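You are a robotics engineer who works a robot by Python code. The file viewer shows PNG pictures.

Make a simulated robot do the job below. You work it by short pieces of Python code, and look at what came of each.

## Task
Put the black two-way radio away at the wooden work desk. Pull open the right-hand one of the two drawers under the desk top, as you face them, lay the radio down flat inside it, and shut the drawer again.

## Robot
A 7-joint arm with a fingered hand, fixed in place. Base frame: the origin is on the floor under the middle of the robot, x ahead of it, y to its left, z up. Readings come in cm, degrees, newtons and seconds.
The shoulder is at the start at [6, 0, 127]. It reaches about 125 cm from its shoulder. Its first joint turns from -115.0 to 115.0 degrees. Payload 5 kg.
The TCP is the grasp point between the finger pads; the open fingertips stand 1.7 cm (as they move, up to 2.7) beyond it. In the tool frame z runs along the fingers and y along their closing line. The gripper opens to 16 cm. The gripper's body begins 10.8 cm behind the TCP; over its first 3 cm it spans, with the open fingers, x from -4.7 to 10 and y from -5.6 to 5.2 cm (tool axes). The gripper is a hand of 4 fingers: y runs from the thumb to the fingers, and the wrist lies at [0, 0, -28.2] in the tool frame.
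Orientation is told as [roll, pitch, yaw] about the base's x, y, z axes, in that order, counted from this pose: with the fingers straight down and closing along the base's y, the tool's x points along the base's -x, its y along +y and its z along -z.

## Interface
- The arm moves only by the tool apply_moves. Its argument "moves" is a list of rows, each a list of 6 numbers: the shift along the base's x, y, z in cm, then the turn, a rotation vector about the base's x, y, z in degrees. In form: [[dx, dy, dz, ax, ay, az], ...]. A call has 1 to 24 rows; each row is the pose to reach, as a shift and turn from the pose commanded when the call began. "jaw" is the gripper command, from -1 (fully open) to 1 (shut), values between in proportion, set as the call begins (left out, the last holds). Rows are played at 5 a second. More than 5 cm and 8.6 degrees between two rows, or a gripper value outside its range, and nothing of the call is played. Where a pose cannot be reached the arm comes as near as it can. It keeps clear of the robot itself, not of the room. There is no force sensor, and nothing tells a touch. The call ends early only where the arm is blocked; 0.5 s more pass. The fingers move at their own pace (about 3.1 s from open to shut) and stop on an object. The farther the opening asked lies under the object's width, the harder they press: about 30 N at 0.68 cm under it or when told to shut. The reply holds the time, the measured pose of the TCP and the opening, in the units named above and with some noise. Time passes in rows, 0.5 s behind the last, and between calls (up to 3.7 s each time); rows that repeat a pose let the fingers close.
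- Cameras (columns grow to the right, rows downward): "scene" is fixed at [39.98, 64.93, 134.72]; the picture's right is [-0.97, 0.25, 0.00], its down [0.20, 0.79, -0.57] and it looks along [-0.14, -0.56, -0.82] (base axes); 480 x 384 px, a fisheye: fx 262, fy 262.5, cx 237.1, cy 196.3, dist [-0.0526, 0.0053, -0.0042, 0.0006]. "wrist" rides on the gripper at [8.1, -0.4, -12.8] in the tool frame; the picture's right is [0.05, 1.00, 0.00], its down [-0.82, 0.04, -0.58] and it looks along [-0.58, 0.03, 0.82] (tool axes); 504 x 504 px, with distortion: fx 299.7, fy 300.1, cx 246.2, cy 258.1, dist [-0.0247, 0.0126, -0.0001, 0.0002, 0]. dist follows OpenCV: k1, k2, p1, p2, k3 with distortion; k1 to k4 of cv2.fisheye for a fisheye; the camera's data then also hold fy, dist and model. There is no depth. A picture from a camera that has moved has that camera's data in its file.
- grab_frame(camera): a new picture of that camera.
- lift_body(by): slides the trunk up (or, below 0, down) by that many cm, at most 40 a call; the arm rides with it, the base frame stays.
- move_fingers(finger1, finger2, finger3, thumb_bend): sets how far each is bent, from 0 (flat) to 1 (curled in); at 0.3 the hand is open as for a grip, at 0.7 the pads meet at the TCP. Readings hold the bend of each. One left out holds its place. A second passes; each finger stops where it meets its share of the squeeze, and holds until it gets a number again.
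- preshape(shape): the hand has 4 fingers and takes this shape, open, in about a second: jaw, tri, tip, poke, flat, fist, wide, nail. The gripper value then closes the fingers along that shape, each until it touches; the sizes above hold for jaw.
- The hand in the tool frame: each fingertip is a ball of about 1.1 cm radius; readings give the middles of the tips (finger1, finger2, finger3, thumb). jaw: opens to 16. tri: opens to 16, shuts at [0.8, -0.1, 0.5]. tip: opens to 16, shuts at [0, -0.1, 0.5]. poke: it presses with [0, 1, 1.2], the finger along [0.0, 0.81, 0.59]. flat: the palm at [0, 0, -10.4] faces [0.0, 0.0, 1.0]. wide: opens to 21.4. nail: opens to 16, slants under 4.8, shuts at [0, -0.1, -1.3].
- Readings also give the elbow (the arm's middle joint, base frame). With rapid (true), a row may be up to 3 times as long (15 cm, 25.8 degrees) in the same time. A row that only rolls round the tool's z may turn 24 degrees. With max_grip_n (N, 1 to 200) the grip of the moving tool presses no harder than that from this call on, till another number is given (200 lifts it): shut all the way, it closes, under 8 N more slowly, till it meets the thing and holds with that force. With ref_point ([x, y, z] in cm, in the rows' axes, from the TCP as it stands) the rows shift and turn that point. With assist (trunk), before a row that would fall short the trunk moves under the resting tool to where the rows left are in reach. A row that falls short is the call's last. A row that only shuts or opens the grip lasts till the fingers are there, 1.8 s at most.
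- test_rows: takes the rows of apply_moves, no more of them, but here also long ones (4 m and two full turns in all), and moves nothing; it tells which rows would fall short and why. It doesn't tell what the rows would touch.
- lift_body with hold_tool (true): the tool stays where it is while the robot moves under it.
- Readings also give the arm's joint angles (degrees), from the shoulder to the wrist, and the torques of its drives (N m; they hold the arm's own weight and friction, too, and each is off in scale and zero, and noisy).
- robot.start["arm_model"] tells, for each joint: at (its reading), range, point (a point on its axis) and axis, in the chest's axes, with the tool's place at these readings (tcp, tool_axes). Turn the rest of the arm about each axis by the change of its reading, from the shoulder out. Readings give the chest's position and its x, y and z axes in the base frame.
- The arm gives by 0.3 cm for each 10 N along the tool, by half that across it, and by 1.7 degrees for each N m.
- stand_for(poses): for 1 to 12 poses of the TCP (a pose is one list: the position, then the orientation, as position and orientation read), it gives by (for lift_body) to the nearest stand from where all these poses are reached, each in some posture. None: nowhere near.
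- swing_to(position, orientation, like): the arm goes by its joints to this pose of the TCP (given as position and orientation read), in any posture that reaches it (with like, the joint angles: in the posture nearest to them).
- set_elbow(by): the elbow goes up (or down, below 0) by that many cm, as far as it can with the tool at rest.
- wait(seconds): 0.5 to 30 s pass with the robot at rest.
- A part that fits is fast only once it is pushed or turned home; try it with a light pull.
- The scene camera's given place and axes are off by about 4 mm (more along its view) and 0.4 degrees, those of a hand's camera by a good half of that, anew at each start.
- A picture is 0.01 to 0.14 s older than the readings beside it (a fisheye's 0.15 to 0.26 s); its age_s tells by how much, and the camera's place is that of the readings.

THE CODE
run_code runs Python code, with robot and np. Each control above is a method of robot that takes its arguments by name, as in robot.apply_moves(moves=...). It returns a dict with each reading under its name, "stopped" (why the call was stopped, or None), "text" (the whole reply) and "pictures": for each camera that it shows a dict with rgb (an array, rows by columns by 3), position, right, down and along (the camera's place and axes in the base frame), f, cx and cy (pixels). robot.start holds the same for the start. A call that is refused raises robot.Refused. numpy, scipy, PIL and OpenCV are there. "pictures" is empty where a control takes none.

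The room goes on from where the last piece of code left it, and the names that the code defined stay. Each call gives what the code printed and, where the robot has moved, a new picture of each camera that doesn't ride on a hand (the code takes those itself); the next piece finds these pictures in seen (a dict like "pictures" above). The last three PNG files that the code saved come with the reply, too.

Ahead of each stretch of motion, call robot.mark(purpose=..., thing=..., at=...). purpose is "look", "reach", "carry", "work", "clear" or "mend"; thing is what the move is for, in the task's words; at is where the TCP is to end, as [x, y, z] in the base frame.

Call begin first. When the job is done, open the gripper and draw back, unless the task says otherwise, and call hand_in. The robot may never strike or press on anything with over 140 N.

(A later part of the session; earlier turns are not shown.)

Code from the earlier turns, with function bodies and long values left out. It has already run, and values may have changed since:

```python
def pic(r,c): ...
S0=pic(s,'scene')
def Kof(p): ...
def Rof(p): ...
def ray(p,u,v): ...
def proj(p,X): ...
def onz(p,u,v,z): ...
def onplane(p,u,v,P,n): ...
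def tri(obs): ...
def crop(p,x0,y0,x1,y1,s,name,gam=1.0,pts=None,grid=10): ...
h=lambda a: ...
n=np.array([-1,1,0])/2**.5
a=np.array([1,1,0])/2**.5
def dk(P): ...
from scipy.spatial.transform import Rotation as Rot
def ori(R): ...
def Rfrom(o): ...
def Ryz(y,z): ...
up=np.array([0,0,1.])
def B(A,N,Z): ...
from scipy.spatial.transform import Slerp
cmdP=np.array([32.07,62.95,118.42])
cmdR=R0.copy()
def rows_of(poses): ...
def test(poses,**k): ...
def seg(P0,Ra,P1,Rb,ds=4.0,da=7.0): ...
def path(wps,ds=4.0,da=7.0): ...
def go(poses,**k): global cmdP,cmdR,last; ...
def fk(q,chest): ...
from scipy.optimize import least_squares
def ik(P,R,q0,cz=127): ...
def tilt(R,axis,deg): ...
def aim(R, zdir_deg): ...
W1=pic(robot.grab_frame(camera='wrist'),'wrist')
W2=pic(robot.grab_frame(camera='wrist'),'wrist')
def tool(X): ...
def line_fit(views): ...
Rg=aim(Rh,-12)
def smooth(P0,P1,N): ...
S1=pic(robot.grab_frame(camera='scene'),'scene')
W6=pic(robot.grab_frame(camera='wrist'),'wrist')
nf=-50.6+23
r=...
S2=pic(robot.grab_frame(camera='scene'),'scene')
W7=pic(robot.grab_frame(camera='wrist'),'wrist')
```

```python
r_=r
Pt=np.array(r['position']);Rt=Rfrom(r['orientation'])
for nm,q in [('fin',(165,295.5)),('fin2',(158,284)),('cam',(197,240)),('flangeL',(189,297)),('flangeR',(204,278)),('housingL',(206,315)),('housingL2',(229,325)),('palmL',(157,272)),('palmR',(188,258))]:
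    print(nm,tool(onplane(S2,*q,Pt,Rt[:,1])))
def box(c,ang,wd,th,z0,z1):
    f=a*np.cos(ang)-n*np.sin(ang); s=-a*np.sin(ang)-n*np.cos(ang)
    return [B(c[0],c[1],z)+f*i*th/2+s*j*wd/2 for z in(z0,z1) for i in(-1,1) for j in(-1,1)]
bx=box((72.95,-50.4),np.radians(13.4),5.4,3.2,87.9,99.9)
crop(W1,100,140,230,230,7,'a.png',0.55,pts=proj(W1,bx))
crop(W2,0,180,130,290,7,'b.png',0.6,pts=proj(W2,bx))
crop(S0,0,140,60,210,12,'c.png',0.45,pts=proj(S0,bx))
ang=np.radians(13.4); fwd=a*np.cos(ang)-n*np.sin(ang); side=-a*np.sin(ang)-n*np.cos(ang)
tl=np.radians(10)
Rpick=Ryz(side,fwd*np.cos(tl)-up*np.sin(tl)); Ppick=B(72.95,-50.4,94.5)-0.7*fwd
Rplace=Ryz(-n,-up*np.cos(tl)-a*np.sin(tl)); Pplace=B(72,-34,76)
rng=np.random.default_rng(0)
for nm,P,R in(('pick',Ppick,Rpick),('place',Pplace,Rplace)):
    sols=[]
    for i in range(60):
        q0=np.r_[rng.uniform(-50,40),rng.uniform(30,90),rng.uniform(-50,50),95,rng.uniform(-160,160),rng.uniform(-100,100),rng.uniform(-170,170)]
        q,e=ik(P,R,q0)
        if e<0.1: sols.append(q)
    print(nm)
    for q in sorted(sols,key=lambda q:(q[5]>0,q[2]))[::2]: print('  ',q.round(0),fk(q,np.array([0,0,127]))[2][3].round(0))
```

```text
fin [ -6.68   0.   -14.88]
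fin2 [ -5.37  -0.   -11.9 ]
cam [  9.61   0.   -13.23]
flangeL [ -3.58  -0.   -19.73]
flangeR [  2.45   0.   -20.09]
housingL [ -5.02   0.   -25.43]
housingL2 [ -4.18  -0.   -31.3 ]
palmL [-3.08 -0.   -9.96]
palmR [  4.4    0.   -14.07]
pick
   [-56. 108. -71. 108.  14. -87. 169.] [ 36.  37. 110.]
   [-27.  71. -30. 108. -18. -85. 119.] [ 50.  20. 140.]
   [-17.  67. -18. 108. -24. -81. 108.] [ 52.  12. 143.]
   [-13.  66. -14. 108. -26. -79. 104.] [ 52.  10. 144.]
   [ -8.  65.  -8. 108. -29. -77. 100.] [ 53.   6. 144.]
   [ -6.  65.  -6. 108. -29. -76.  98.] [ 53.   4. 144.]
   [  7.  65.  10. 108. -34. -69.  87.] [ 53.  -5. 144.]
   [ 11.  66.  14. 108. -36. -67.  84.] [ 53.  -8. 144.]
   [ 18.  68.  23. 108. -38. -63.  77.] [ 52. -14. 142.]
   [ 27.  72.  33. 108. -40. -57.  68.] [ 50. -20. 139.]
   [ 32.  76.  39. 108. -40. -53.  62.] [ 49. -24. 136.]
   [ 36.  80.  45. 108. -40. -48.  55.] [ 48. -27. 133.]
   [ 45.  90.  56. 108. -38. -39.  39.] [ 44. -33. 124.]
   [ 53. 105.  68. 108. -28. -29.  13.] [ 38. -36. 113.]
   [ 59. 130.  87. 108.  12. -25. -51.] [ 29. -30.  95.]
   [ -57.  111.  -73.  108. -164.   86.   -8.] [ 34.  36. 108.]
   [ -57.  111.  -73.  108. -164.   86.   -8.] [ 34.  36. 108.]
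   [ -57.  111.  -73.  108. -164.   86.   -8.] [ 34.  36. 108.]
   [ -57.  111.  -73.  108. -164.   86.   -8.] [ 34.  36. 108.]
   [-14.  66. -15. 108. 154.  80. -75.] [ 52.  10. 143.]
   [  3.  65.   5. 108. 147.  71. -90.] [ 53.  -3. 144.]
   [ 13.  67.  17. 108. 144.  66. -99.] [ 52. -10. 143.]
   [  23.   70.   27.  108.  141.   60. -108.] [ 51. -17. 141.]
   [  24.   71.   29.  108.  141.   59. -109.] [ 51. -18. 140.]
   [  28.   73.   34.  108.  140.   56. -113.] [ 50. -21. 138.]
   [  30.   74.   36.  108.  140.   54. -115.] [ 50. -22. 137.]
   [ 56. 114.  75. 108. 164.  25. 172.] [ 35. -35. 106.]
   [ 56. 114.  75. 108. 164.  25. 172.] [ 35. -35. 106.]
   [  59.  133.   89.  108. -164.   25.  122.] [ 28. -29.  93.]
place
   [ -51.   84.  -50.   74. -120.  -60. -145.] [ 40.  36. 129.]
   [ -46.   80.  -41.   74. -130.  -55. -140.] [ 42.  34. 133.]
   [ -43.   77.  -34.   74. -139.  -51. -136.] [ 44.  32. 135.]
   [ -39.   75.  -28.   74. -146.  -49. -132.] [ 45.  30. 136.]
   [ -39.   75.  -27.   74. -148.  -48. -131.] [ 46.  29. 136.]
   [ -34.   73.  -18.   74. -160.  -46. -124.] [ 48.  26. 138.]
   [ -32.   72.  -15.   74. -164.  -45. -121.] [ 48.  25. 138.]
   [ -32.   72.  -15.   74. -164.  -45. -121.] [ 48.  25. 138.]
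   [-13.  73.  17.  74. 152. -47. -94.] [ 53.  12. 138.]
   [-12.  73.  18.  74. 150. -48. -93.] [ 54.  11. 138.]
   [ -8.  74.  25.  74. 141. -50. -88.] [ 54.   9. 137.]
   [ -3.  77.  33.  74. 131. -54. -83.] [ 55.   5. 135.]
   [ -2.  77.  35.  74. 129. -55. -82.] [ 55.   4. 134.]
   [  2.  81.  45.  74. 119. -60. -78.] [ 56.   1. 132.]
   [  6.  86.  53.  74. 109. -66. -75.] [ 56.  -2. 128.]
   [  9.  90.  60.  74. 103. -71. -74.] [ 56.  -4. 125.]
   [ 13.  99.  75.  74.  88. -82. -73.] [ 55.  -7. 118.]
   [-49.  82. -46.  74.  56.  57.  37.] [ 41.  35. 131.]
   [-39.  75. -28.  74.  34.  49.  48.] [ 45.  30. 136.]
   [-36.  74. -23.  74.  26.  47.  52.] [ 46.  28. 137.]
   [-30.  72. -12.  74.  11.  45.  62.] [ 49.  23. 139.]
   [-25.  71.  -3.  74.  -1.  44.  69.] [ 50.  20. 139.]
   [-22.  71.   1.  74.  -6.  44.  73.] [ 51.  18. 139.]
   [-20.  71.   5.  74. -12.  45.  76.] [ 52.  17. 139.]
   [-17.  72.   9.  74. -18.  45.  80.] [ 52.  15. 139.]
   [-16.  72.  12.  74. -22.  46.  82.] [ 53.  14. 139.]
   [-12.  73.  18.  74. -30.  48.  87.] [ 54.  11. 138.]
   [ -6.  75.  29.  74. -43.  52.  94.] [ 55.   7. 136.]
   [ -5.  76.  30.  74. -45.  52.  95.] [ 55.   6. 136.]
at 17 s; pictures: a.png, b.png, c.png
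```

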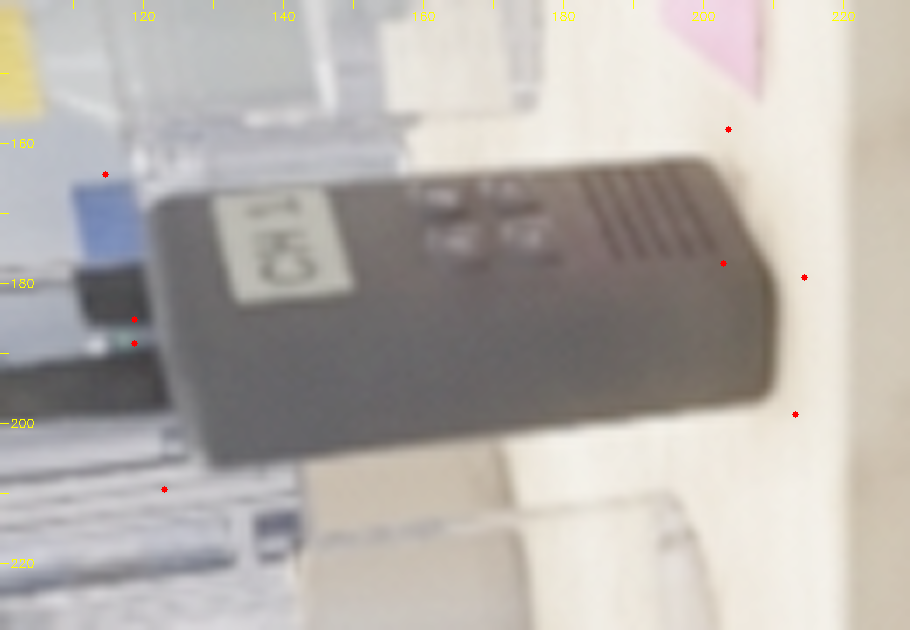

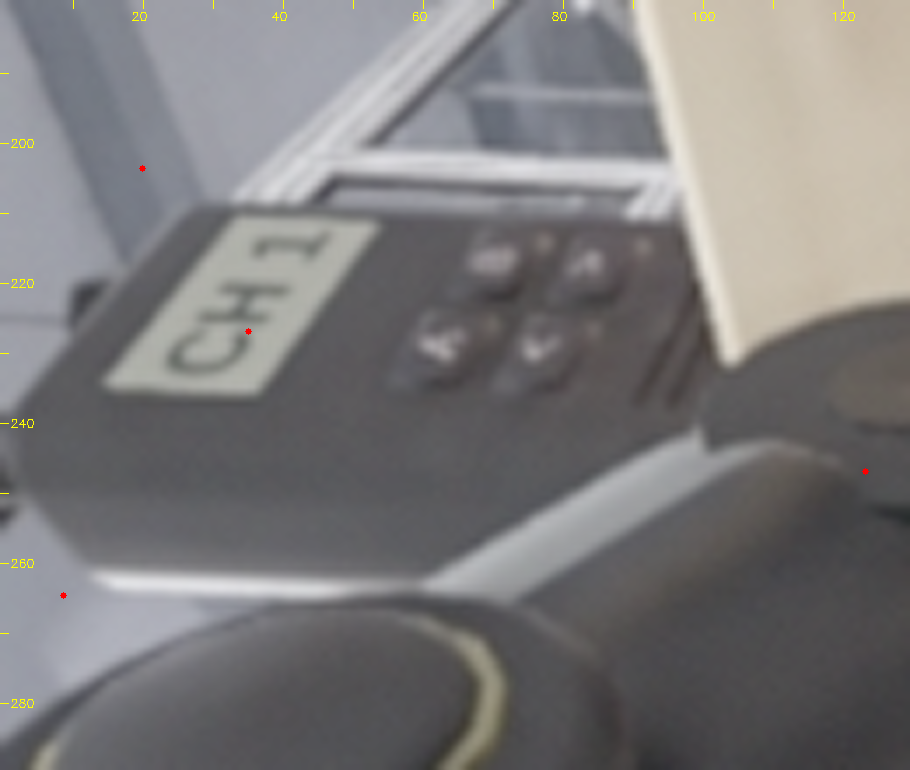

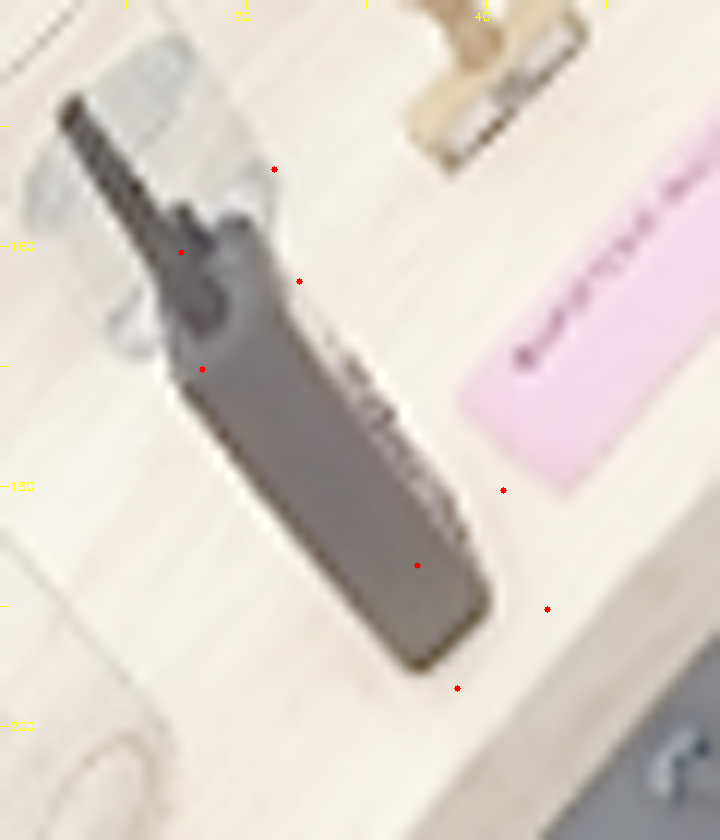

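```python
from scipy.interpolate import CubicSpline, PchipInterpolator
def qpath(q0,q1,Pfun,sfun,cz=127,M=120):
    ch=np.array([0,0,cz]);out=[];q=np.array(q0,float)
    for t in np.linspace(0,1,M+1):
        s=sfun(t);qq=np.array(q0)*(1-s)+np.array(q1)*s
        def f(x):
            k=qq.copy();k[[0,1,3]]=x;return fk(k,ch)[0]-Pfun(t)
        sol=least_squares(f,q[[0,1,3]]);q=qq.copy();q[[0,1,3]]=sol.x
        p,R,pts=fk(q,ch);out.append((Pfun(t),R,q.copy(),pts))
    return out
def fixends(dense,Ra,Rb):
    e0=Rot.from_matrix(Ra@dense[0][1].T).as_rotvec();e1=Rot.from_matrix(Rb@dense[-1][1].T).as_rotvec();M=len(dense)-1
    return [(d[0],Rot.from_rotvec(e0*(1-i/M)+e1*i/M).as_matrix()@d[1])+tuple(d[2:]) for i,d in enumerate(dense)]
def resample(dense,ds=4.0,da=7.0,ease=True):
    c=[0]
    for u,v in zip(dense[:-1],dense[1:]):
        c.append(c[-1]+max(np.linalg.norm(v[0]-u[0])/ds,np.degrees(Rot.from_matrix(v[1]@u[1].T).magnitude())/da,1e-6))
    c=np.array(c);N=int(np.ceil(c[-1]+(1 if ease else 0)))
    w=np.ones(N)
    if ease and N>3: w[0]=.5;w[-1]=.5
    ts=np.cumsum(w)/w.sum()*c[-1];ts[-1]=c[-1]
    sl=Slerp(c,Rot.from_matrix([d[1] for d in dense]));Ps=np.array([d[0] for d in dense])
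    return [(np.array([np.interp(t,c,Ps[:,k]) for k in range(3)]),sl(t).as_matrix()) for t in ts]
# hand outline points in tool frame
HP=np.array([[x,y,z] for x in(-4.3,4.3) for y,z in[(-8,1.7),(8,1.7),(-9,-5.5),(9,-5.5),(-5.7,-12),(5.7,-12)]]+[[10,-2,-13],[10,2,-13],[-7,0,-15]]+[[x,y,z] for z in(-21,-28,-33) for x,y in[(5.5,0),(-5.5,0),(0,5.5),(0,-5.5)]],float)
def boxd(X,lo_,hi_): 
    d=np.maximum(np.maximum(np.array(lo_)-X,X-np.array(hi_)),0);return np.linalg.norm(d,axis=1).min()
OB={'desk':([19,-110,84.5],[180,-44.6,88]),'front':([30,-23.3,72],[100,-21.2,84]),'sideR':([31,-50,72],[32.5,-22,82]),'handle':([57,-22,77],[72,-16.8,79]),'radio':([70.8,-53.4,88],[75.2,-47.4,107.5]),'stamp':([58,-70,88],[66,-64,95.5]),'glass':([81,-62,88],[90,-53,100])}
def clear(P,R,pts=HP):
    X=np.array([dk(P+R@h) for h in pts]);return {k:round(boxd(X,*v),1) for k,v in OB.items()}
Ppick=B(72.9,-50.3,94.4)-0.7*fwd
Ppre=Ppick-14*Rpick[:,2]+up*0.5
qpre,e=ik(Ppre,Rpick,np.array([-5,55,-5,115,-30,-75,95.]));print(qpre,e,dk(Ppre))
Pa=B(64.6,-13,78.3)
qa,e=ik(Pa,Rg,np.array(r['joint angles']));print(qa,e)
sp=PchipInterpolator([0,.25,.55,.8,1],[Pa,B(63.5,-11.5,89),B(60,-24,99),B(58,-38,100),Ppre])
dense=fixends(qpath(qa,qpre,sp,lambda t:t),Rg,Rpick)
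for d in dense[::8]: print(dk(d[0]).round(0),d[2].round(0),dk(d[1][:,2]),clear(d[0],d[1]))
ps=[(B(64.6,-16.5,78.2),Rg),(B(64.6,-14.5,78.25),Rg),(Pa,Rg)]+resample(dense,4.2,7.6)
print(len(ps))
test(ps[2::2]+[ps[-1]])
```

```text
[  0.54  60.04  -7.35 125.34 -36.33 -87.92  92.09] 0.00033054886134118605 [ 58.81 -46.94  97.33]
[-64.    97.25  -2.31  70.21 -73.36 103.71 -12.97] 0.00011587011304954677
[ 65. -13.  78.] [-64.  97.  -2.  70. -73. 104. -13.] [ 0.   -0.98  0.21] {'desk': np.float64(31.4), 'front': np.float64(5.0), 'sideR': np.float64(28.4), 'handle': np.float64(6.2), 'radio': np.float64(34.5), 'stamp': np.float64(50.7), 'glass': np.float64(41.8)}
[ 64. -12.  81.] [-66.  86.  -3.  84. -71.  91.  -6.] [ 0.03 -1.    0.  ] {'desk': np.float64(30.6), 'front': np.float64(7.2), 'sideR': np.float64(28.7), 'handle': np.float64(4.5), 'radio': np.float64(33.9), 'stamp': np.float64(50.0), 'glass': np.float64(41.5)}
[ 64. -12.  84.] [-66.  76.  -3.  94. -68.  78.   1.] [ 0.03 -0.98 -0.22] {'desk': np.float64(29.7), 'front': np.float64(9.1), 'sideR': np.float64(27.7), 'handle': np.float64(5.1), 'radio': np.float64(32.5), 'stamp': np.float64(48.8), 'glass': np.float64(40.6)}
[ 64. -12.  87.] [-65.  66.  -3. 102. -66.  65.   8.] [ 0.01 -0.9  -0.44] {'desk': np.float64(28.3), 'front': np.float64(9.3), 'sideR': np.float64(26.6), 'handle': np.float64(6.8), 'radio': np.float64(31.0), 'stamp': np.float64(47.0), 'glass': np.float64(39.6)}
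[ 63. -12.  90.] [-62.  57.  -4. 108. -63.  53.  15.] [ 0.02 -0.77 -0.64] {'desk': np.float64(27.0), 'front': np.float64(9.5), 'sideR': np.float64(25.7), 'handle': np.float64(9.3), 'radio': np.float64(29.9), 'stamp': np.float64(45.3), 'glass': np.float64(39.0)}
[ 63. -13.  92.] [-56.  48.  -4. 114. -61.  40.  22.] [ 0.04 -0.6  -0.8 ] {'desk': np.float64(25.0), 'front': np.float64(9.6), 'sideR': np.float64(24.7), 'handle': np.float64(11.9), 'radio': np.float64(28.6), 'stamp': np.float64(43.1), 'glass': np.float64(38.4)}
[ 62. -16.  95.] [-49.  40.  -4. 120. -59.  27.  29.] [ 0.09 -0.43 -0.9 ] {'desk': np.float64(22.7), 'front': np.float64(9.8), 'sideR': np.float64(24.0), 'handle': np.float64(13.7), 'radio': np.float64(27.7), 'stamp': np.float64(40.5), 'glass': np.float64(37.5)}
[ 61. -20.  97.] [-41.  35.  -5. 124. -56.  14.  36.] [ 0.18 -0.28 -0.94] {'desk': np.float64(20.6), 'front': np.float64(10.2), 'sideR': np.float64(23.9), 'handle': np.float64(15.0), 'radio': np.float64(24.9), 'stamp': np.float64(38.6), 'glass': np.float64(32.4)}
[ 60. -23.  99.] [-32.  32.  -5. 128. -54.   2.  43.] [ 0.3  -0.16 -0.94] {'desk': np.float64(19.0), 'front': np.float64(10.6), 'sideR': np.float64(24.1), 'handle': np.float64(15.6), 'radio': np.float64(19.3), 'stamp': np.float64(36.0), 'glass': np.float64(28.0)}
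[ 59. -27.  99.] [-25.  32.  -5. 131. -51. -11.  50.] [ 0.42 -0.08 -0.9 ] {'desk': np.float64(16.9), 'front': np.float64(10.9), 'sideR': np.float64(22.9), 'handle': np.float64(15.9), 'radio': np.float64(14.9), 'stamp': np.float64(30.9), 'glass': np.float64(25.0)}
[ 59. -30. 100.] [-17.  33.  -6. 133. -49. -24.  57.] [ 0.55 -0.04 -0.83] {'desk': np.float64(13.9), 'front': np.float64(11.0), 'sideR': np.float64(22.6), 'handle': np.float64(16.6), 'radio': np.float64(11.8), 'stamp': np.float64(25.7), 'glass': np.float64(23.2)}
[ 58. -34. 100.] [-11.  36.  -6. 134. -46. -37.  64.] [ 0.68 -0.05 -0.74] {'desk': np.float64(12.1), 'front': np.float64(11.7), 'sideR': np.float64(22.2), 'handle': np.float64(16.9), 'radio': np.float64(10.7), 'stamp': np.float64(21.1), 'glass': np.float64(22.0)}
[ 58. -38. 100.] [ -6.  40.  -6. 134. -44. -50.  71.] [ 0.78 -0.08 -0.62] {'desk': np.float64(11.0), 'front': np.float64(13.0), 'sideR': np.float64(22.6), 'handle': np.float64(17.7), 'radio': np.float64(8.3), 'stamp': np.float64(17.2), 'glass': np.float64(20.5)}
[ 58. -41. 100.] [ -3.  45.  -7. 133. -41. -62.  78.] [ 0.86 -0.13 -0.49] {'desk': np.float64(9.3), 'front': np.float64(14.6), 'sideR': np.float64(21.1), 'handle': np.float64(19.0), 'radio': np.float64(9.1), 'stamp': np.float64(14.0), 'glass': np.float64(20.4)}
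[ 58. -44.  99.] [ -1.  52.  -7. 130. -39. -75.  85.] [ 0.92 -0.18 -0.34] {'desk': np.float64(7.1), 'front': np.float64(16.0), 'sideR': np.float64(17.9), 'handle': np.float64(20.5), 'radio': np.float64(10.5), 'stamp': np.float64(11.4), 'glass': np.float64(21.0)}
[ 59. -47.  97.] [  1.  60.  -7. 125. -36. -88.  92.] [ 0.96 -0.23 -0.17] {'desk': np.float64(4.8), 'front': np.float64(16.8), 'sideR': np.float64(14.5), 'handle': np.float64(21.2), 'radio': np.float64(10.9), 'stamp': np.float64(9.1), 'glass': np.float64(21.7)}
39
would fall short: row 15, 16, 17, 18, 19, 20 (row 15: the arm would meet the robot's body; short by 0.5 cm and 53.0 degrees; another posture of the arm reaches the last pose; with assist the robot looks for a place from which the rows are in reach)
fingertips at the last pose, as now bent (base frame): [[75.4, 8.9, 100.3], [75.9, 7.8, 97.2], [74.4, 8.3, 94.4], [74.7, 8.9, 97.3]]
at 17 s; pictures: scene
```

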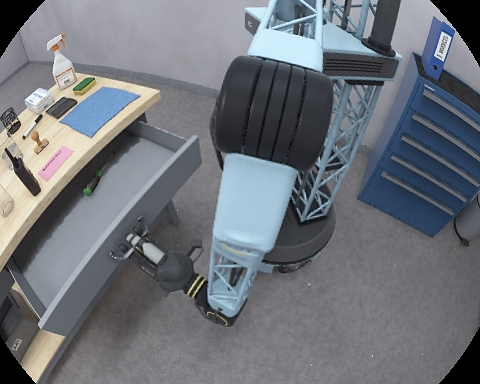

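```python
t=robot.test_rows(moves=rows_of(ps[2::2][:14]));print({k:v for k,v in t.items() if k!='pictures'})
def tq(poses):
    t=robot.test_rows(moves=rows_of(poses));return t['text'].split('\n')[0]
print([ (i,dk(p[0]).round(0)) for i,p in enumerate(ps[2::2])][10:16])
# variants: different q3/q5 targets and rest of path
for q3 in(-30,-7,15):
  qp,e=ik(Ppre,Rpick,np.array([q3*0.8,60,q3*1.3,125,-30,-85,95.]))
  for zz in (0,6):
    sp=PchipInterpolator([0,.25,.55,.8,1],[Pa,B(63.5,-11.5,89),B(62,-24,96+zz),B(60,-38,98+zz),Ppre])
    dense=fixends(qpath(qa,qp,sp,lambda t:t,M=60),Rg,Rpick)
    pp=[(Pa,Rg)]+resample(dense,8,13,False)
    print(qp.round(0),zz,len(pp),tq(pp[:24]))
print('direct',tq([(Pa,Rg),(B(62,-13,95),Rg),(Ppre,Rpick)]))
```

```text
{'stopped': None, 'text': 'every row is in reach\nfingertips at the last pose, as now bent (base frame): [[63.6, 21.6, 100.7], [65.2, 18.9, 99.8], [64.2, 16.1, 98.4], [63.6, 18.9, 99.4]]', 'every row is in reach': '', 'fingertips at the last pose, as now bent (base frame)': [[63.6, 21.6, 100.7], [65.2, 18.9, 99.8], [64.2, 16.1, 98.4], [63.6, 18.9, 99.4]]}
[(10, array([ 60., -23.,  99.])), (11, array([ 60., -26.,  99.])), (12, array([ 59., -29., 100.])), (13, array([ 59., -32., 100.])), (14, array([ 58., -35., 100.])), (15, array([ 58., -38., 100.]))]
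[-17.  65. -26. 125. -28. -97. 107.] 0 22 would fall short: row 17, 18, 19, 20, 21, 22 (row 17: the arm would meet the robot's body; short by 0.4 cm and 53.0 degrees; another posture of the arm reaches the last pose; with assist the robot looks for a place from which the rows are in reach)
[-17.  65. -26. 125. -28. -97. 107.] 6 22 would fall short: row 17, 18, 19, 20, 21, 22 (row 17: the arm would meet the robot's body; short by 0.4 cm and 55.0 degrees; another posture of the arm reaches the last pose; with assist the robot looks for a place from which the rows are in reach)
[ -3.  61. -11. 125. -35. -90.  95.] 0 22 would fall short: row 17, 18, 19, 20, 21, 22 (row 17: the arm would meet the robot's body; short by 0.4 cm and 54.0 degrees; another posture of the arm reaches the last pose; with assist the robot looks for a place from which the rows are in reach)
[ -3.  61. -11. 125. -35. -90.  95.] 6 21 would fall short: row 16, 17, 18, 19, 20, 21 (row 16: the arm would meet the robot's body; short by 0.5 cm and 56.0 degrees; another posture of the arm reaches the last pose; with assist the robot looks for a place from which the rows are in reach)
[ 13.  60.   5. 125. -40. -81.  83.] 0 21 would fall short: row 16, 17, 18, 19, 20, 21 (row 16: the arm would meet the robot's body; short by 0.5 cm and 56.0 degrees; another posture of the arm reaches the last pose; with assist the robot looks for a place from which the rows are in reach)
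[ 13.  60.   5. 125. -40. -81.  83.] 6 21 would fall short: row 16, 17, 18, 19, 20, 21 (row 16: the arm would meet the robot's body; short by 0.5 cm and 55.0 degrees; another posture of the arm reaches the last pose; with assist the robot looks for a place from which the rows are in reach)
direct would fall short: row 3 (row 3: the arm would meet the robot's body; short by 1.6 cm and 5.0 degrees; another posture of the arm reaches the last pose; with assist the robot looks for a place from which the rows are in reach)
at 17 s; pictures: scene
```

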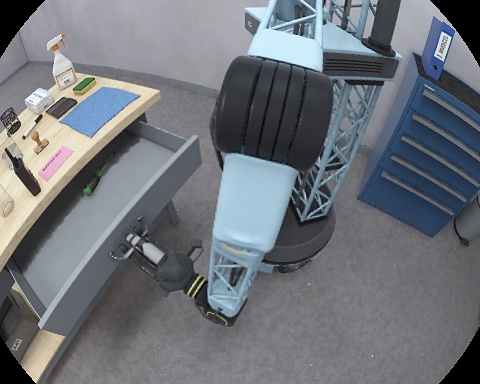

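```python
def mk(qp,pts,ts,Rend,sfun=lambda t:t,cz=127):
    sp=PchipInterpolator(ts,pts)
    return fixends(qpath(qa,qp,sp,sfun,M=60,cz=cz),Rg,Rend)
qpk,e=ik(Ppick,Rpick,np.array([-5,65,-5,108,-30,-75,95.]))
d1=mk(qpk,[Pa,B(66,-11.5,89),B(72,-28,90),B(75,-45,92),Ppick],[0,.25,.55,.8,1],Rpick)
pp=[(Pa,Rg)]+resample(d1,8,13,False);print([round(d[2][3]) for d in d1[::5]],len(pp),tq(pp))
print('to pre',tq(pp[::2]+[pp[-1]]+[(Ppick-k*Rpick[:,2],Rpick) for k in(0,3,6,9,12,15)]))
for back in (8,11,14):
  Pp=Ppick-back*Rpick[:,2]; qp,e=ik(Pp,Rpick,np.array([-5,60,-5,118,-30,-80,95.]))
  for A1,A2 in((66,63),(70,66),(76,70)):
    d1=mk(qp,[Pa,B(65,-11.5,88),B(A1,-24,94),B(A2,-38,96),Pp],[0,.25,.55,.8,1],Rpick)
    pp=[(Pa,Rg)]+resample(d1,8,13,False);print(back,A1,max(round(d[2][3]) for d in d1),len(pp),tq(pp))
```

```text
[70, 84, 94, 102, 106, 107, 108, 109, 108, 107, 108, 109, 108] 21 would fall short: row 16, 17, 18, 19, 20, 21 (row 16: the arm would meet the robot's body; short by 0.6 cm and 58.0 degrees; another posture of the arm reaches the last pose; with assist the robot looks for a place from which the rows are in reach)
to pre would fall short: row 9, 10, 11, 12, 13, 14, 15, 16, 17, 18 (row 9: the arm would meet the robot's body; short by 1.0 cm and 49.0 degrees; another posture of the arm reaches the last pose; with assist the robot looks for a place from which the rows are in reach)
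8 66 127 21 would fall short: row 16, 17, 18, 19, 20, 21 (row 16: the arm would meet the robot's body; short by 0.5 cm and 57.0 degrees; another posture of the arm reaches the last pose; with assist the robot looks for a place from which the rows are in reach)
8 70 124 21 would fall short: row 16, 17, 18, 19, 20, 21 (row 16: the arm would meet the robot's body; short by 0.5 cm and 56.0 degrees; another posture of the arm reaches the last pose; with assist the robot looks for a place from which the rows are in reach)
8 76 120 21 would fall short: row 16, 17, 18, 19, 20, 21 (row 16: the arm would meet the robot's body; short by 0.6 cm and 53.0 degrees; another posture of the arm reaches the last pose; with assist the robot looks for a place from which the rows are in reach)
11 66 127 21 would fall short: row 16, 17, 18, 19, 20, 21 (row 16: the arm would meet the robot's body; short by 0.5 cm and 56.0 degrees; another posture of the arm reaches the last pose; with assist the robot looks for a place from which the rows are in reach)
11 70 124 21 would fall short: row 16, 17, 18, 19, 20, 21 (row 16: the arm would meet the robot's body; short by 0.5 cm and 55.0 degrees; another posture of the arm reaches the last pose; with assist the robot looks for a place from which the rows are in reach)
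11 76 122 21 would fall short: row 16, 17, 18, 19, 20, 21 (row 16: the arm would meet the robot's body; short by 0.6 cm and 52.0 degrees; another posture of the arm reaches the last pose; with assist the robot looks for a place from which the rows are in reach)
14 66 127 21 would fall short: row 16, 17, 18, 19, 20, 21 (row 16: the arm would meet the robot's body; short by 0.5 cm and 57.0 degrees; another posture of the arm reaches the last pose; with assist the robot looks for a place from which the rows are in reach)
14 70 126 21 would fall short: row 16, 17, 18, 19, 20, 21 (row 16: the arm would meet the robot's body; short by 0.5 cm and 53.0 degrees; another posture of the arm reaches the last pose; with assist the robot looks for a place from which the rows are in reach)
14 76 125 21 would fall short: row 16, 17, 18, 19, 20, 21 (row 16: the arm would meet the robot's body; short by 0.6 cm and 51.0 degrees; another posture of the arm reaches the last pose; with assist the robot looks for a place from which the rows are in reach)
at 17 s; pictures: scene
```

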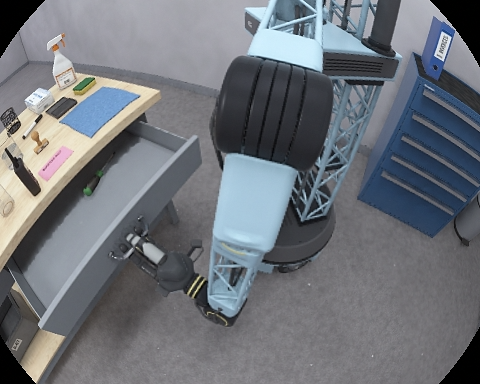

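```python
def qpath2(qs,tq_,Ps,tp,cz=127,M=80):
    ch=np.array([0,0,cz]);out=[];q=np.array(qs[0],float)
    qf=PchipInterpolator(tq_,np.array(qs,float));pf=PchipInterpolator(tp,np.array(Ps))
    for t in np.linspace(0,1,M+1):
        qq=qf(t)
        def f(x):
            k=qq.copy();k[[0,1,3]]=x;return fk(k,ch)[0]-pf(t)
        sol=least_squares(f,q[[0,1,3]]);q=qq.copy();q[[0,1,3]]=sol.x
        p,R,pts=fk(q,ch);out.append((pf(t),R,q.copy(),pts))
    return out
def totrot(d): return sum(np.degrees(Rot.from_matrix(v[1]@u[1].T).magnitude()) for u,v in zip(d[:-1],d[1:]))
Ppre=Ppick-13*Rpick[:,2]+up*0.3
qp,e=ik(Ppre,Rpick,np.array([0,60,-3,125,145,85,-90.]));print(qp,e)
res={}
for dip in(15,25,35):
    qs=[qa,[0,0,-3,0,-50,dip+22,0],[0,0,-3,0,30,dip,-35],[0,0,-3,0,115,dip+17,-80],qp]
    d=fixends(qpath2(qs,[0,.3,.52,.74,1],[Pa,B(63.5,-11.5,89),B(63,-24,97),B(61,-38,99),Ppre],[0,.22,.5,.78,1]),Rg,Rpick)
    pp=[(Pa,Rg)]+resample(d,8,12,False);res[dip]=d
    print(dip,round(totrot(d)),len(pp),tq(pp[:23]+[(Ppick,Rpick)]))
for d in res[25][::5]: print(dk(d[0]).round(0),d[2].round(0),dk(d[1][:,2]),dk(d[1][:,0]),min(clear(d[0],d[1]).items(),key=lambda k:k[1]))
for nm,wp in [('B1',[(Pa,Rg),(B(62,-13,95),Rg),(Ppre,Rpick),(Ppick,Rpick)]),('B2',[(Pa,Rg),(B(62,-13,95),Rg),(Ppick,Rpick)])]:
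    print(nm,tq(wp))
```

```text
[  2.34  60.3   -4.75 124.12 143.44  85.92 -89.25] 5.7657684600594733e-05
15 275 24 would fall short: row 19, 20, 21, 22, 23, 24 (row 19: the arm would meet the robot's body; short by 0.5 cm and 62.0 degrees; another posture of the arm reaches the last pose; with assist the robot looks for a place from which the rows are in reach)
25 269 24 would fall short: row 18, 19, 20, 21, 22, 23, 24 (row 18: the arm would meet the robot's body; short by 0.3 cm and 69.0 degrees; another posture of the arm reaches the last pose; with assist the robot looks for a place from which the rows are in reach)
35 266 24 would fall short: row 18, 19, 20, 21, 22, 23, 24 (row 18: the arm would meet the robot's body; short by 0.3 cm and 71.0 degrees; another posture of the arm reaches the last pose; with assist the robot looks for a place from which the rows are in reach)
[ 65. -13.  78.] [-64.  97.  -2.  70. -73. 104. -13.] [ 0.   -0.98  0.21] [-1.  0. -0.] ('front', np.float64(5.0))
[ 64. -12.  82.] [-66.  85.  -3.  86. -72.  89.  -6.] [ 0.06 -1.   -0.02] [-1.   -0.06 -0.05] ('handle', np.float64(4.5))
[ 64. -12.  85.] [-66.  74.  -3.  96. -69.  76.  -3.] [ 0.03 -0.97 -0.26] [-0.99  0.01 -0.14] ('handle', np.float64(5.6))
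[ 64. -12.  88.] [-63.  64.  -3. 101. -63.  64.  -1.] [-0.03 -0.87 -0.49] [-0.96  0.16 -0.23] ('handle', np.float64(7.1))
[ 63. -12.  90.] [-60.  56.  -3. 105. -56.  54.  -0.] [-0.07 -0.74 -0.67] [-0.89  0.35 -0.29] ('handle', np.float64(9.0))
[ 63. -14.  92.] [-54.  50.  -3. 108. -48.  45.  -0.] [-0.1  -0.58 -0.81] [-0.76  0.57 -0.31] ('front', np.float64(9.7))
[ 63. -17.  94.] [-44.  44.  -3. 109. -30.  37.  -6.] [-0.12 -0.33 -0.94] [-0.51  0.83 -0.23] ('front', np.float64(8.5))
[ 63. -21.  96.] [-34.  40.  -3. 111.  -5.  29. -18.] [-0.03 -0.07 -1.  ] [-0.16  0.99 -0.07] ('front', np.float64(10.2))
[ 63. -24.  97.] [-26.  38.  -3. 114.  22.  25. -31.] [ 0.12  0.09 -0.99] [0.17 0.98 0.11] ('front', np.float64(10.6))
[ 63. -27.  98.] [-19.  38.  -3. 116.  48.  26. -44.] [ 0.26  0.19 -0.95] [0.43 0.86 0.29] ('front', np.float64(10.3))
[ 62. -30.  98.] [-12.  38.  -3. 119.  76.  30. -59.] [ 0.45  0.25 -0.86] [0.6  0.63 0.49] ('desk', np.float64(9.9))
[ 62. -34.  99.] [ -6.  40.  -3. 123. 101.  36. -73.] [ 0.63  0.19 -0.75] [0.66 0.39 0.65] ('desk', np.float64(8.0))
[ 61. -37.  99.] [ -3.  41.  -3. 126. 117.  43. -81.] [ 0.74  0.1  -0.67] [0.64 0.21 0.74] ('radio', np.float64(5.6))
[ 61. -39.  99.] [ -1.  44.  -3. 128. 127.  51. -84.] [ 0.82  0.01 -0.57] [0.57 0.08 0.82] ('radio', np.float64(5.7))
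[ 60. -42.  99.] [  0.  48.  -4. 128. 135.  61. -87.] [ 0.88 -0.09 -0.47] [ 0.47 -0.01  0.88] ('desk', np.float64(6.2))
[ 60. -45.  98.] [  1.  53.  -4. 127. 141.  73. -89.] [ 0.93 -0.17 -0.34] [ 0.33 -0.05  0.94] ('desk', np.float64(5.4))
[ 60. -47.  97.] [  2.  60.  -5. 124. 143.  86. -89.] [ 0.96 -0.23 -0.17] [ 0.17 -0.04  0.98] ('desk', np.float64(4.4))
B1 would fall short: row 3, 4 (row 3: the arm would meet the robot's body; short by 1.6 cm and 5.0 degrees; another posture of the arm reaches the last pose; with assist the robot looks for a place from which the rows are in reach)
B2 would fall short: row 3 (row 3: the arm would meet the robot's body; short by 2.2 cm and 7.0 degrees; another posture of the arm reaches the last pose; with assist the robot looks for a place from which the rows are in reach)
at 17 s; pictures: scene
```

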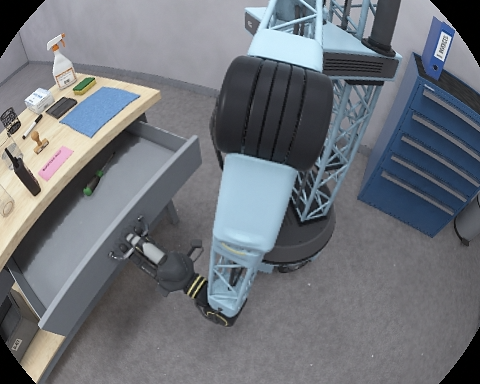

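```python
def sim(poses,q,cz=127,sub=3,show=1):
    out=[];P,R=poses[0]
    for i,(P1,R1) in enumerate(poses):
        sl=Slerp([0,1],Rot.from_matrix([R,R1]))
        for t in np.arange(1,sub+1)/sub:
            q,e=ik(P+(P1-P)*t,sl(t).as_matrix(),q,cz)
        P,R=P1,R1;out.append(q)
        if show and i%show==0: print(i+1,dk(P).round(0),q.round(0),round(e,1),fk(q,np.array([0,0,cz]))[2][3].round(0))
    return out
pp=[(Pa,Rg)]+resample(res[25],8,12,False)
o=sim(pp,qa,show=2)
print(robot.stand_for(poses=[list(Ppre)+list(ori(Rpick)),list(Ppick)+list(ori(Rpick)),list(Pplace)+list(ori(Rplace))])['text'])
for k in(17,18,19,20):
    print(k,tq(pp[:k]))
```

```text
1 [ 65. -13.  78.] [-64.  97.  -2.  70. -73. 104. -13.] 0.0 [ 28.  44. 116.]
3 [ 64. -12.  84.] [-61.  78.   5.  93. -76.  87.  -2.] 0.0 [ 30.  43. 133.]
5 [ 64. -12.  88.] [-52.  64.  11. 102. -73.  74.   4.] 0.0 [ 34.  38. 145.]
7 [ 63. -12.  91.] [-42.  55.  16. 106. -66.  61.   8.] 0.0 [ 37.  30. 153.]
9 [ 63. -16.  94.] [-31.  48.  20. 109. -57.  51.  10.] 0.0 [ 40.  21. 157.]
11 [ 63. -19.  95.] [-18.  45.  24. 110. -46.  41.  10.] 0.0 [ 42.  13. 160.]
13 [ 63. -22.  96.] [ -5.  43.  29. 112. -35.  32.  12.] 0.0 [ 42.   5. 161.]
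15 [ 63. -26.  97.] [  7.  43.  34. 115. -25.  23.  15.] 0.0 [ 43.  -2. 161.]
17 [ 62. -29.  98.] [ 22.  47.  41. 118. -16.  14.  17.] 0.0 [ 43. -12. 159.]
19 [ 62. -33.  99.] [ 35.  53.  49. 123. -11.   1.  20.] 0.0 [ 42. -21. 155.]
21 [ 61. -38.  99.] [ 46.  62.  54. 127. -10. -17.  23.] 0.0 [ 40. -31. 148.]
23 [ 60. -44.  98.] [ 57.  80.  57. 128. -22. -35.  24.] 0.0 [ 36. -39. 133.]
by: -10.0
17 every row is in reach
18 would fall short: row 18 (row 18: the arm would meet the robot's body; short by 0.3 cm and 69.0 degrees; another posture of the arm reaches the last pose; with assist the robot looks for a place from which the rows are in reach)
19 would fall short: row 18, 19 (row 18: the arm would meet the robot's body; short by 0.3 cm and 69.0 degrees; another posture of the arm reaches the last pose; with assist the robot looks for a place from which the rows are in reach)
20 would fall short: row 18, 19, 20 (row 18: the arm would meet the robot's body; short by 0.3 cm and 69.0 degrees; another posture of the arm reaches the last pose; with assist the robot looks for a place from which the rows are in reach)
at 17 s; pictures: scene
```

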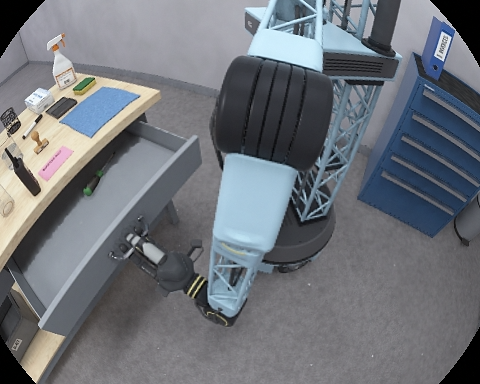

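```python
for i,x in enumerate(rows_of(pp)): print(i+1,np.array(x).round(0),round(np.linalg.norm(x[3:])))
```

```text
1 [-4.  4.  0. -0. -0. -0.] 0
2 [-5.  4.  3.  9.  7.  4.] 12
3 [-5.  4.  6. 19. 11.  3.] 23
4 [-5.  4.  8. 30. 15. -0.] 34
5 [-5.  4. 10. 41. 17. -4.] 44
6 [-5.  4. 11. 51. 19. -9.] 55
7 [ -5.   3.  13.  62.  19. -15.] 66
8 [ -4.   2.  14.  71.  17. -22.] 76
9 [ -3.   1.  15.  80.  15. -30.] 87
10 [ -1.  -0.  16.  88.  13. -38.] 97
11 [ -0.  -1.  17.  97.  10. -46.] 108
12 [  1.  -3.  18. 105.   6. -54.] 118
13 [  2.  -4.  18. 113.   1. -63.] 129
14 [  3.  -5.  19. 120.  -5. -71.] 139
15 [  4.  -7.  19. 126. -12. -80.] 149
16 [  5.  -8.  20. 131. -18. -89.] 160
17 [  6.  -9.  20. 137. -25. -99.] 171
18 [   7.  -11.   20. -140.   31.  105.] 178
19 [   9.  -13.   21. -130.   35.  100.] 167
20 [  10.  -15.   21. -120.   38.   92.] 156
21 [  12.  -17.   21. -111.   40.   85.] 145
22 [  14.  -19.   21. -103.   39.   76.] 134
23 [ 15. -22.  20. -97.  36.  66.] 123
24 [ 17. -24.  19. -93.  29.  57.] 113
at 17 s; pictures: none, as the robot has not moved
```

```python
def rows_of(poses):
    out=[];prev=np.zeros(3)
    for P,R in poses:
        v=Rot.from_matrix(R@cmdR.T).as_rotvec(degrees=True);m=np.linalg.norm(v)
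        if m>1e-6:
            alt=v-360*v/m
            if np.linalg.norm(alt-prev)<np.linalg.norm(v-prev): v=alt
        prev=v;out.append(list(map(float,np.r_[P-cmdP,v])))
    return out
qpre,e=ik(Ppre,Rpick,np.array([-5,55,-5,115,-30,-75,95.]))
for q3,q5m in((-7,-55),(-20,-60),(10,-55)):
    qp,e=ik(Ppre,Rpick,np.array([q3*0.8,60,q3*1.3,125,-30,-85,95.]))
    d=mk(qp,[Pa,B(63.5,-11.5,89),B(62,-24,97),B(60,-38,99),Ppre],[0,.25,.55,.8,1],Rpick)
    pp=[(Pa,Rg)]+resample(d,9,15,False)
    print(qp.round(0),round(totrot(d)),len(pp),tq(pp+[(Ppick,Rpick),(Ppick+up*5,Rpick),(B(70,-36,100),Rpick),(B(70,-34,92),Rplace),(Pplace,Rplace)]))
    if q3==-7: dsel=d; o=sim(pp+seg(Ppre,Rpick,Ppick,Rpick,7)+seg(Ppick,Rpick,B(70,-36,100),Rpick,8)+seg(B(70,-36,100),Rpick,B(70,-34,92),Rplace,8,12)+[(Pplace,Rplace)],qa,show=2)
```

```text
[ -3.  61. -11. 124. -34. -89.  95.] 260 19 would fall short: row 19, 20, 21, 22, 23 (row 19: the arm would meet the robot's body; short by 3.7 cm and 17.0 degrees; another posture of the arm reaches the last pose; with assist the robot looks for a place from which the rows are in reach)
1 [ 65. -13.  78.] [-64.  97.  -2.  70. -73. 104. -13.] 0.0 [ 28.  44. 116.]
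3 [ 64. -12.  85.] [-60.  75.   5.  94. -75.  84.   4.] 0.0 [ 31.  43. 135.]
5 [ 64. -12.  89.] [-51.  60.  11. 106. -74.  67.  18.] 0.0 [ 34.  36. 148.]
7 [ 63. -13.  92.] [-41.  49.  14. 114. -73.  49.  31.] 0.0 [ 36.  27. 157.]
9 [ 63. -18.  95.] [-30.  41.  13. 120. -72.  30.  46.] 0.0 [ 36.  19. 162.]
11 [ 62. -23.  97.] [-27.  35.   2. 125. -83.   6.  72.] 0.0 [ 35.  15. 165.]
13 [ 61. -28.  98.] [-35.  36. -20. 129. -57. -23.  67.] 0.0 [ 34.  18. 165.]
15 [ 60. -35.  99.] [-23.  40. -18. 132. -47. -43.  73.] 0.0 [ 39.  13. 163.]
17 [ 60. -41.  99.] [-11.  47. -14. 131. -40. -64.  82.] 0.0 [ 45.   6. 158.]
19 [ 60. -47.  97.] [  1.  60.  -6. 124. -36. -86.  91.] 0.0 [ 51.  -2. 148.]
21 [ 72. -50.  94.] [ -3.  65.  -2. 108. -31. -75.  95.] 0.0 [ 53.   2. 144.]
23 [ 70. -36. 100.] [ -9.  56.   3. 126. -20. -81.  87.] 0.0 [ 49.   7. 151.]
25 [ 70. -35.  98.] [-13.  47.   1. 125. -22. -50.  91.] 0.0 [ 44.   9. 158.]
27 [ 70. -35.  96.] [-11.  43.   6. 117. -31. -15.  97.] 0.0 [ 42.   8. 161.]
29 [ 70. -34.  94.] [ -4.  48.  20. 103. -31.  21.  92.] 0.0 [ 45.   4. 158.]
31 [ 70. -34.  92.] [ -9.  57.  21.  84. -27.  53.  86.] 0.0 [ 49.   8. 151.]
[-12.  63. -19. 124. -30. -93. 102.] 260 19 would fall short: row 18, 19, 20, 21, 22, 23 (row 18: the arm would meet the robot's body; short by 0.4 cm and 2.0 degrees; another posture of the arm reaches the last pose; with assist the robot looks for a place from which the rows are in reach)
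[  9.  60.   2. 124. -39. -82.  86.] 260 19 every row is in reach
at 17 s; pictures: scene
```

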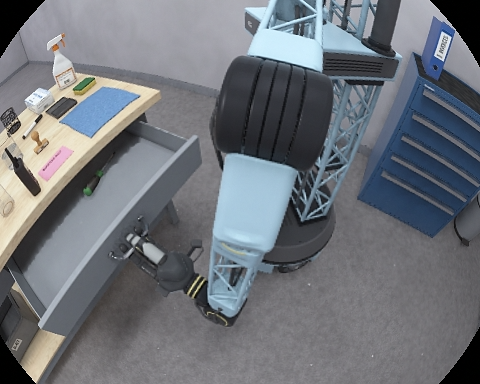

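```python
var={}
for q3 in(0,5,10,18,26,35):
    qp,e=ik(Ppre,Rpick,np.array([q3*1.1,60,q3*1.3,125,-38,-85+q3*.6,92.-q3]))
    d=mk(qp,[Pa,B(63.5,-11.5,89),B(62,-24,97),B(60,-38,99),Ppre],[0,.25,.55,.8,1],Rpick);var[q3]=d
    pp=[(Pa,Rg)]+resample(d,9,15,False)
    print(q3,qp.round(0),round(totrot(d)),len(pp),tq(pp+[(Ppick,Rpick),(Ppick+up*5,Rpick),(B(70,-36,100),Rpick),(B(70,-34,92),Rplace),(Pplace,Rplace)])[:120])
    print('   min clear',{k:min(clear(x[0],x[1])[k] for x in d[::2]) for k in OB})
```

```text
0 [  3.  60.  -4. 124. -37. -85.  90.] 260 19 every row is in reach
   min clear {'desk': np.float64(4.4), 'front': np.float64(5.0), 'sideR': np.float64(14.4), 'handle': np.float64(4.4), 'radio': np.float64(6.3), 'stamp': np.float64(8.8), 'glass': np.float64(18.3)}
5 [  9.  60.   2. 124. -39. -82.  86.] 260 19 every row is in reach
   min clear {'desk': np.float64(4.4), 'front': np.float64(5.0), 'sideR': np.float64(14.4), 'handle': np.float64(4.5), 'radio': np.float64(6.2), 'stamp': np.float64(8.8), 'glass': np.float64(18.2)}
10 [ 15.  61.   8. 124. -41. -79.  82.] 260 19 every row is in reach
   min clear {'desk': np.float64(4.4), 'front': np.float64(5.0), 'sideR': np.float64(14.4), 'handle': np.float64(4.5), 'radio': np.float64(6.1), 'stamp': np.float64(8.8), 'glass': np.float64(18.1)}
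18 [ 24.  62.  17. 124. -43. -73.  75.] 260 19 every row is in reach
   min clear {'desk': np.float64(4.4), 'front': np.float64(5.0), 'sideR': np.float64(14.4), 'handle': np.float64(4.5), 'radio': np.float64(5.9), 'stamp': np.float64(8.8), 'glass': np.float64(18.0)}
26 [ 32.  66.  26. 124. -44. -67.  68.] 260 19 every row is in reach
   min clear {'desk': np.float64(4.4), 'front': np.float64(5.0), 'sideR': np.float64(14.4), 'handle': np.float64(4.5), 'radio': np.float64(5.9), 'stamp': np.float64(8.8), 'glass': np.float64(17.9)}
35 [ 41.  70.  35. 124. -45. -60.  60.] 260 19 every row is in reach
   min clear {'desk': np.float64(4.4), 'front': np.float64(5.0), 'sideR': np.float64(14.4), 'handle': np.float64(4.6), 'radio': np.float64(5.9), 'stamp': np.float64(8.8), 'glass': np.float64(17.8)}
at 17 s; pictures: scene
```

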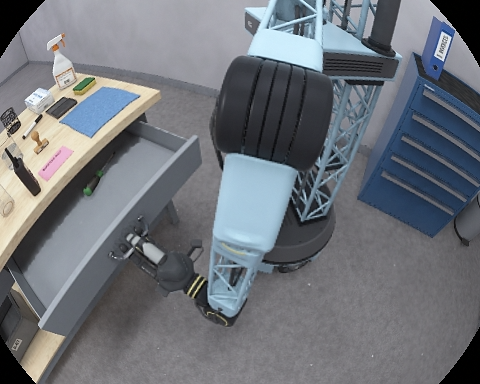

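```python
robot.mark(purpose='clear',thing='handle of the right-hand drawer',at=[float(x) for x in Pa])
r=go([(cmdP,cmdR)],jaw=0.5)
robot.mark(purpose='reach',thing='black two-way radio',at=[float(x) for x in Ppick])
full=[(B(64.6,-16.8,78.2),Rg),(B(64.6,-14.8,78.25),Rg),(Pa,Rg)]+resample(var[18],4.2,7.9)
print(len(full))
r=go(full[:24],jaw=-0.2)
print(tq(full[24:]+[(Ppick,Rpick)]))
```

```text
t: 19.1
position: [58.4, 32.93, 78.14]
orientation: [-102.0, 0.1, 45.0]
grip_width: 4.0
shape: jaw
bend: [0.6, 0.6, 0.6, 0.6]
fingertips: [[3.07, 3.03, 0.59], [-0.02, 3.08, 0.75], [-3.02, 3.01, 0.55], [-0.01, -3.21, 0.4]]
joint angles: [-61.1, 96.8, -4.3, 72.6, -75.2, 100.7, -11.6]
joint torques: [-1.27, -44.59, -0.66, -2.42, -0.49, 1.73, 0.46]
elbow: [29.9, 42.9, 116.42]
joints allow a turn about the tool's z of: [10.0, -160.0]
trunk travel left (down, up): [-62.5, 36.5]
chest position: [0.02, 0.19, 126.89]
chest axes: [[1.0, 0.0, -0.0001], [0.0, 1.0, -0.0004], [0.0001, 0.0004, 1.0]]
desk [ 64.58 -18.01  78.14] cmd [ 64.6 -18.   78.1] rot err [-0.07  0.07 -0.  ]
37
t: 24.5
position: [63.1, 23.58, 97.77]
orientation: [24.4, 5.9, -59.4]
grip_width: 9.46
shape: jaw
bend: [0.46, 0.46, 0.46, 0.47]
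fingertips: [[3.02, 5.79, 0.77], [0.03, 5.75, 0.71], [-3.0, 5.77, 0.54], [0.0, -5.99, 0.38]]
joint angles: [-14.8, 34.7, 3.2, 126.6, -66.1, -9.9, 55.2]
joint torques: [-0.69, -33.44, 3.25, -6.58, 0.19, -0.8, 0.34]
elbow: [36.72, 8.3, 165.57]
joints allow a turn about the tool's z of: [280.0, -250.0]
trunk travel left (down, up): [-62.5, 36.5]
chest position: [-0.02, 0.08, 127.05]
chest axes: [[1.0, 0.0, 0.0], [0.0, 1.0, -0.0005], [0.0, 0.0005, 1.0]]
desk [ 61.29 -27.94  97.77] cmd [ 61.4  -28.    97.87] rot err [ 0.    0.18 -0.06]
every row is in reach
at 25 s; pictures: scene
```

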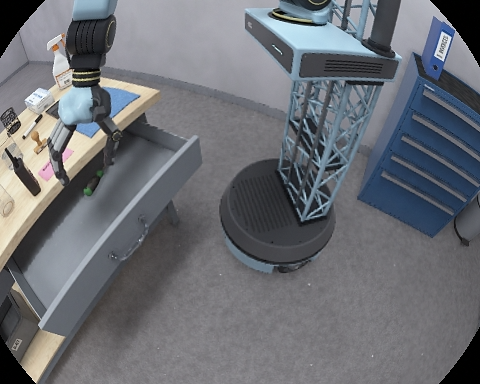

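```python
W8=pic(robot.grab_frame(camera='wrist'),'wrist');S3=pic(robot.grab_frame(camera='scene'),'scene')
r=go(full[24:])
W9=pic(robot.grab_frame(camera='wrist'),'wrist');S4=pic(robot.grab_frame(camera='scene'),'scene')
crop(W8,0,0,504,504,2,'a.png',0.8,grid=20)
bx=box((72.9,-50.3),np.radians(13.4),5.0,3.0,87.9,99.4)
crop(W9,0,0,504,504,2,'b.png',0.7,grid=20,pts=proj(W9,bx))
```

```text
t: 27.6
position: [75.46, 8.94, 97.06]
orientation: [-1.7, 79.9, -150.1]
grip_width: 9.46
shape: jaw
bend: [0.46, 0.46, 0.46, 0.47]
fingertips: [[3.02, 5.79, 0.77], [0.03, 5.75, 0.71], [-3.0, 5.77, 0.54], [0.0, -5.99, 0.38]]
joint angles: [19.0, 61.2, 12.3, 124.3, -41.8, -76.1, 78.8]
joint torques: [-1.12, -38.13, 8.5, -0.42, -0.55, -2.33, 0.22]
elbow: [49.69, -13.83, 147.31]
joints allow a turn about the tool's z of: [170.0, -310.0]
trunk travel left (down, up): [-62.5, 36.5]
chest position: [-0.03, -0.13, 127.08]
chest axes: [[1.0, 0.0, 0.0], [0.0, 1.0, 0.0002], [0.0, -0.0002, 1.0]]
desk [ 59.68 -47.04  97.06] cmd [ 59.77 -47.17  96.96] rot err [ 0.2   0.24 -0.03]
at 28 s; pictures: scene, a.png, b.png
```

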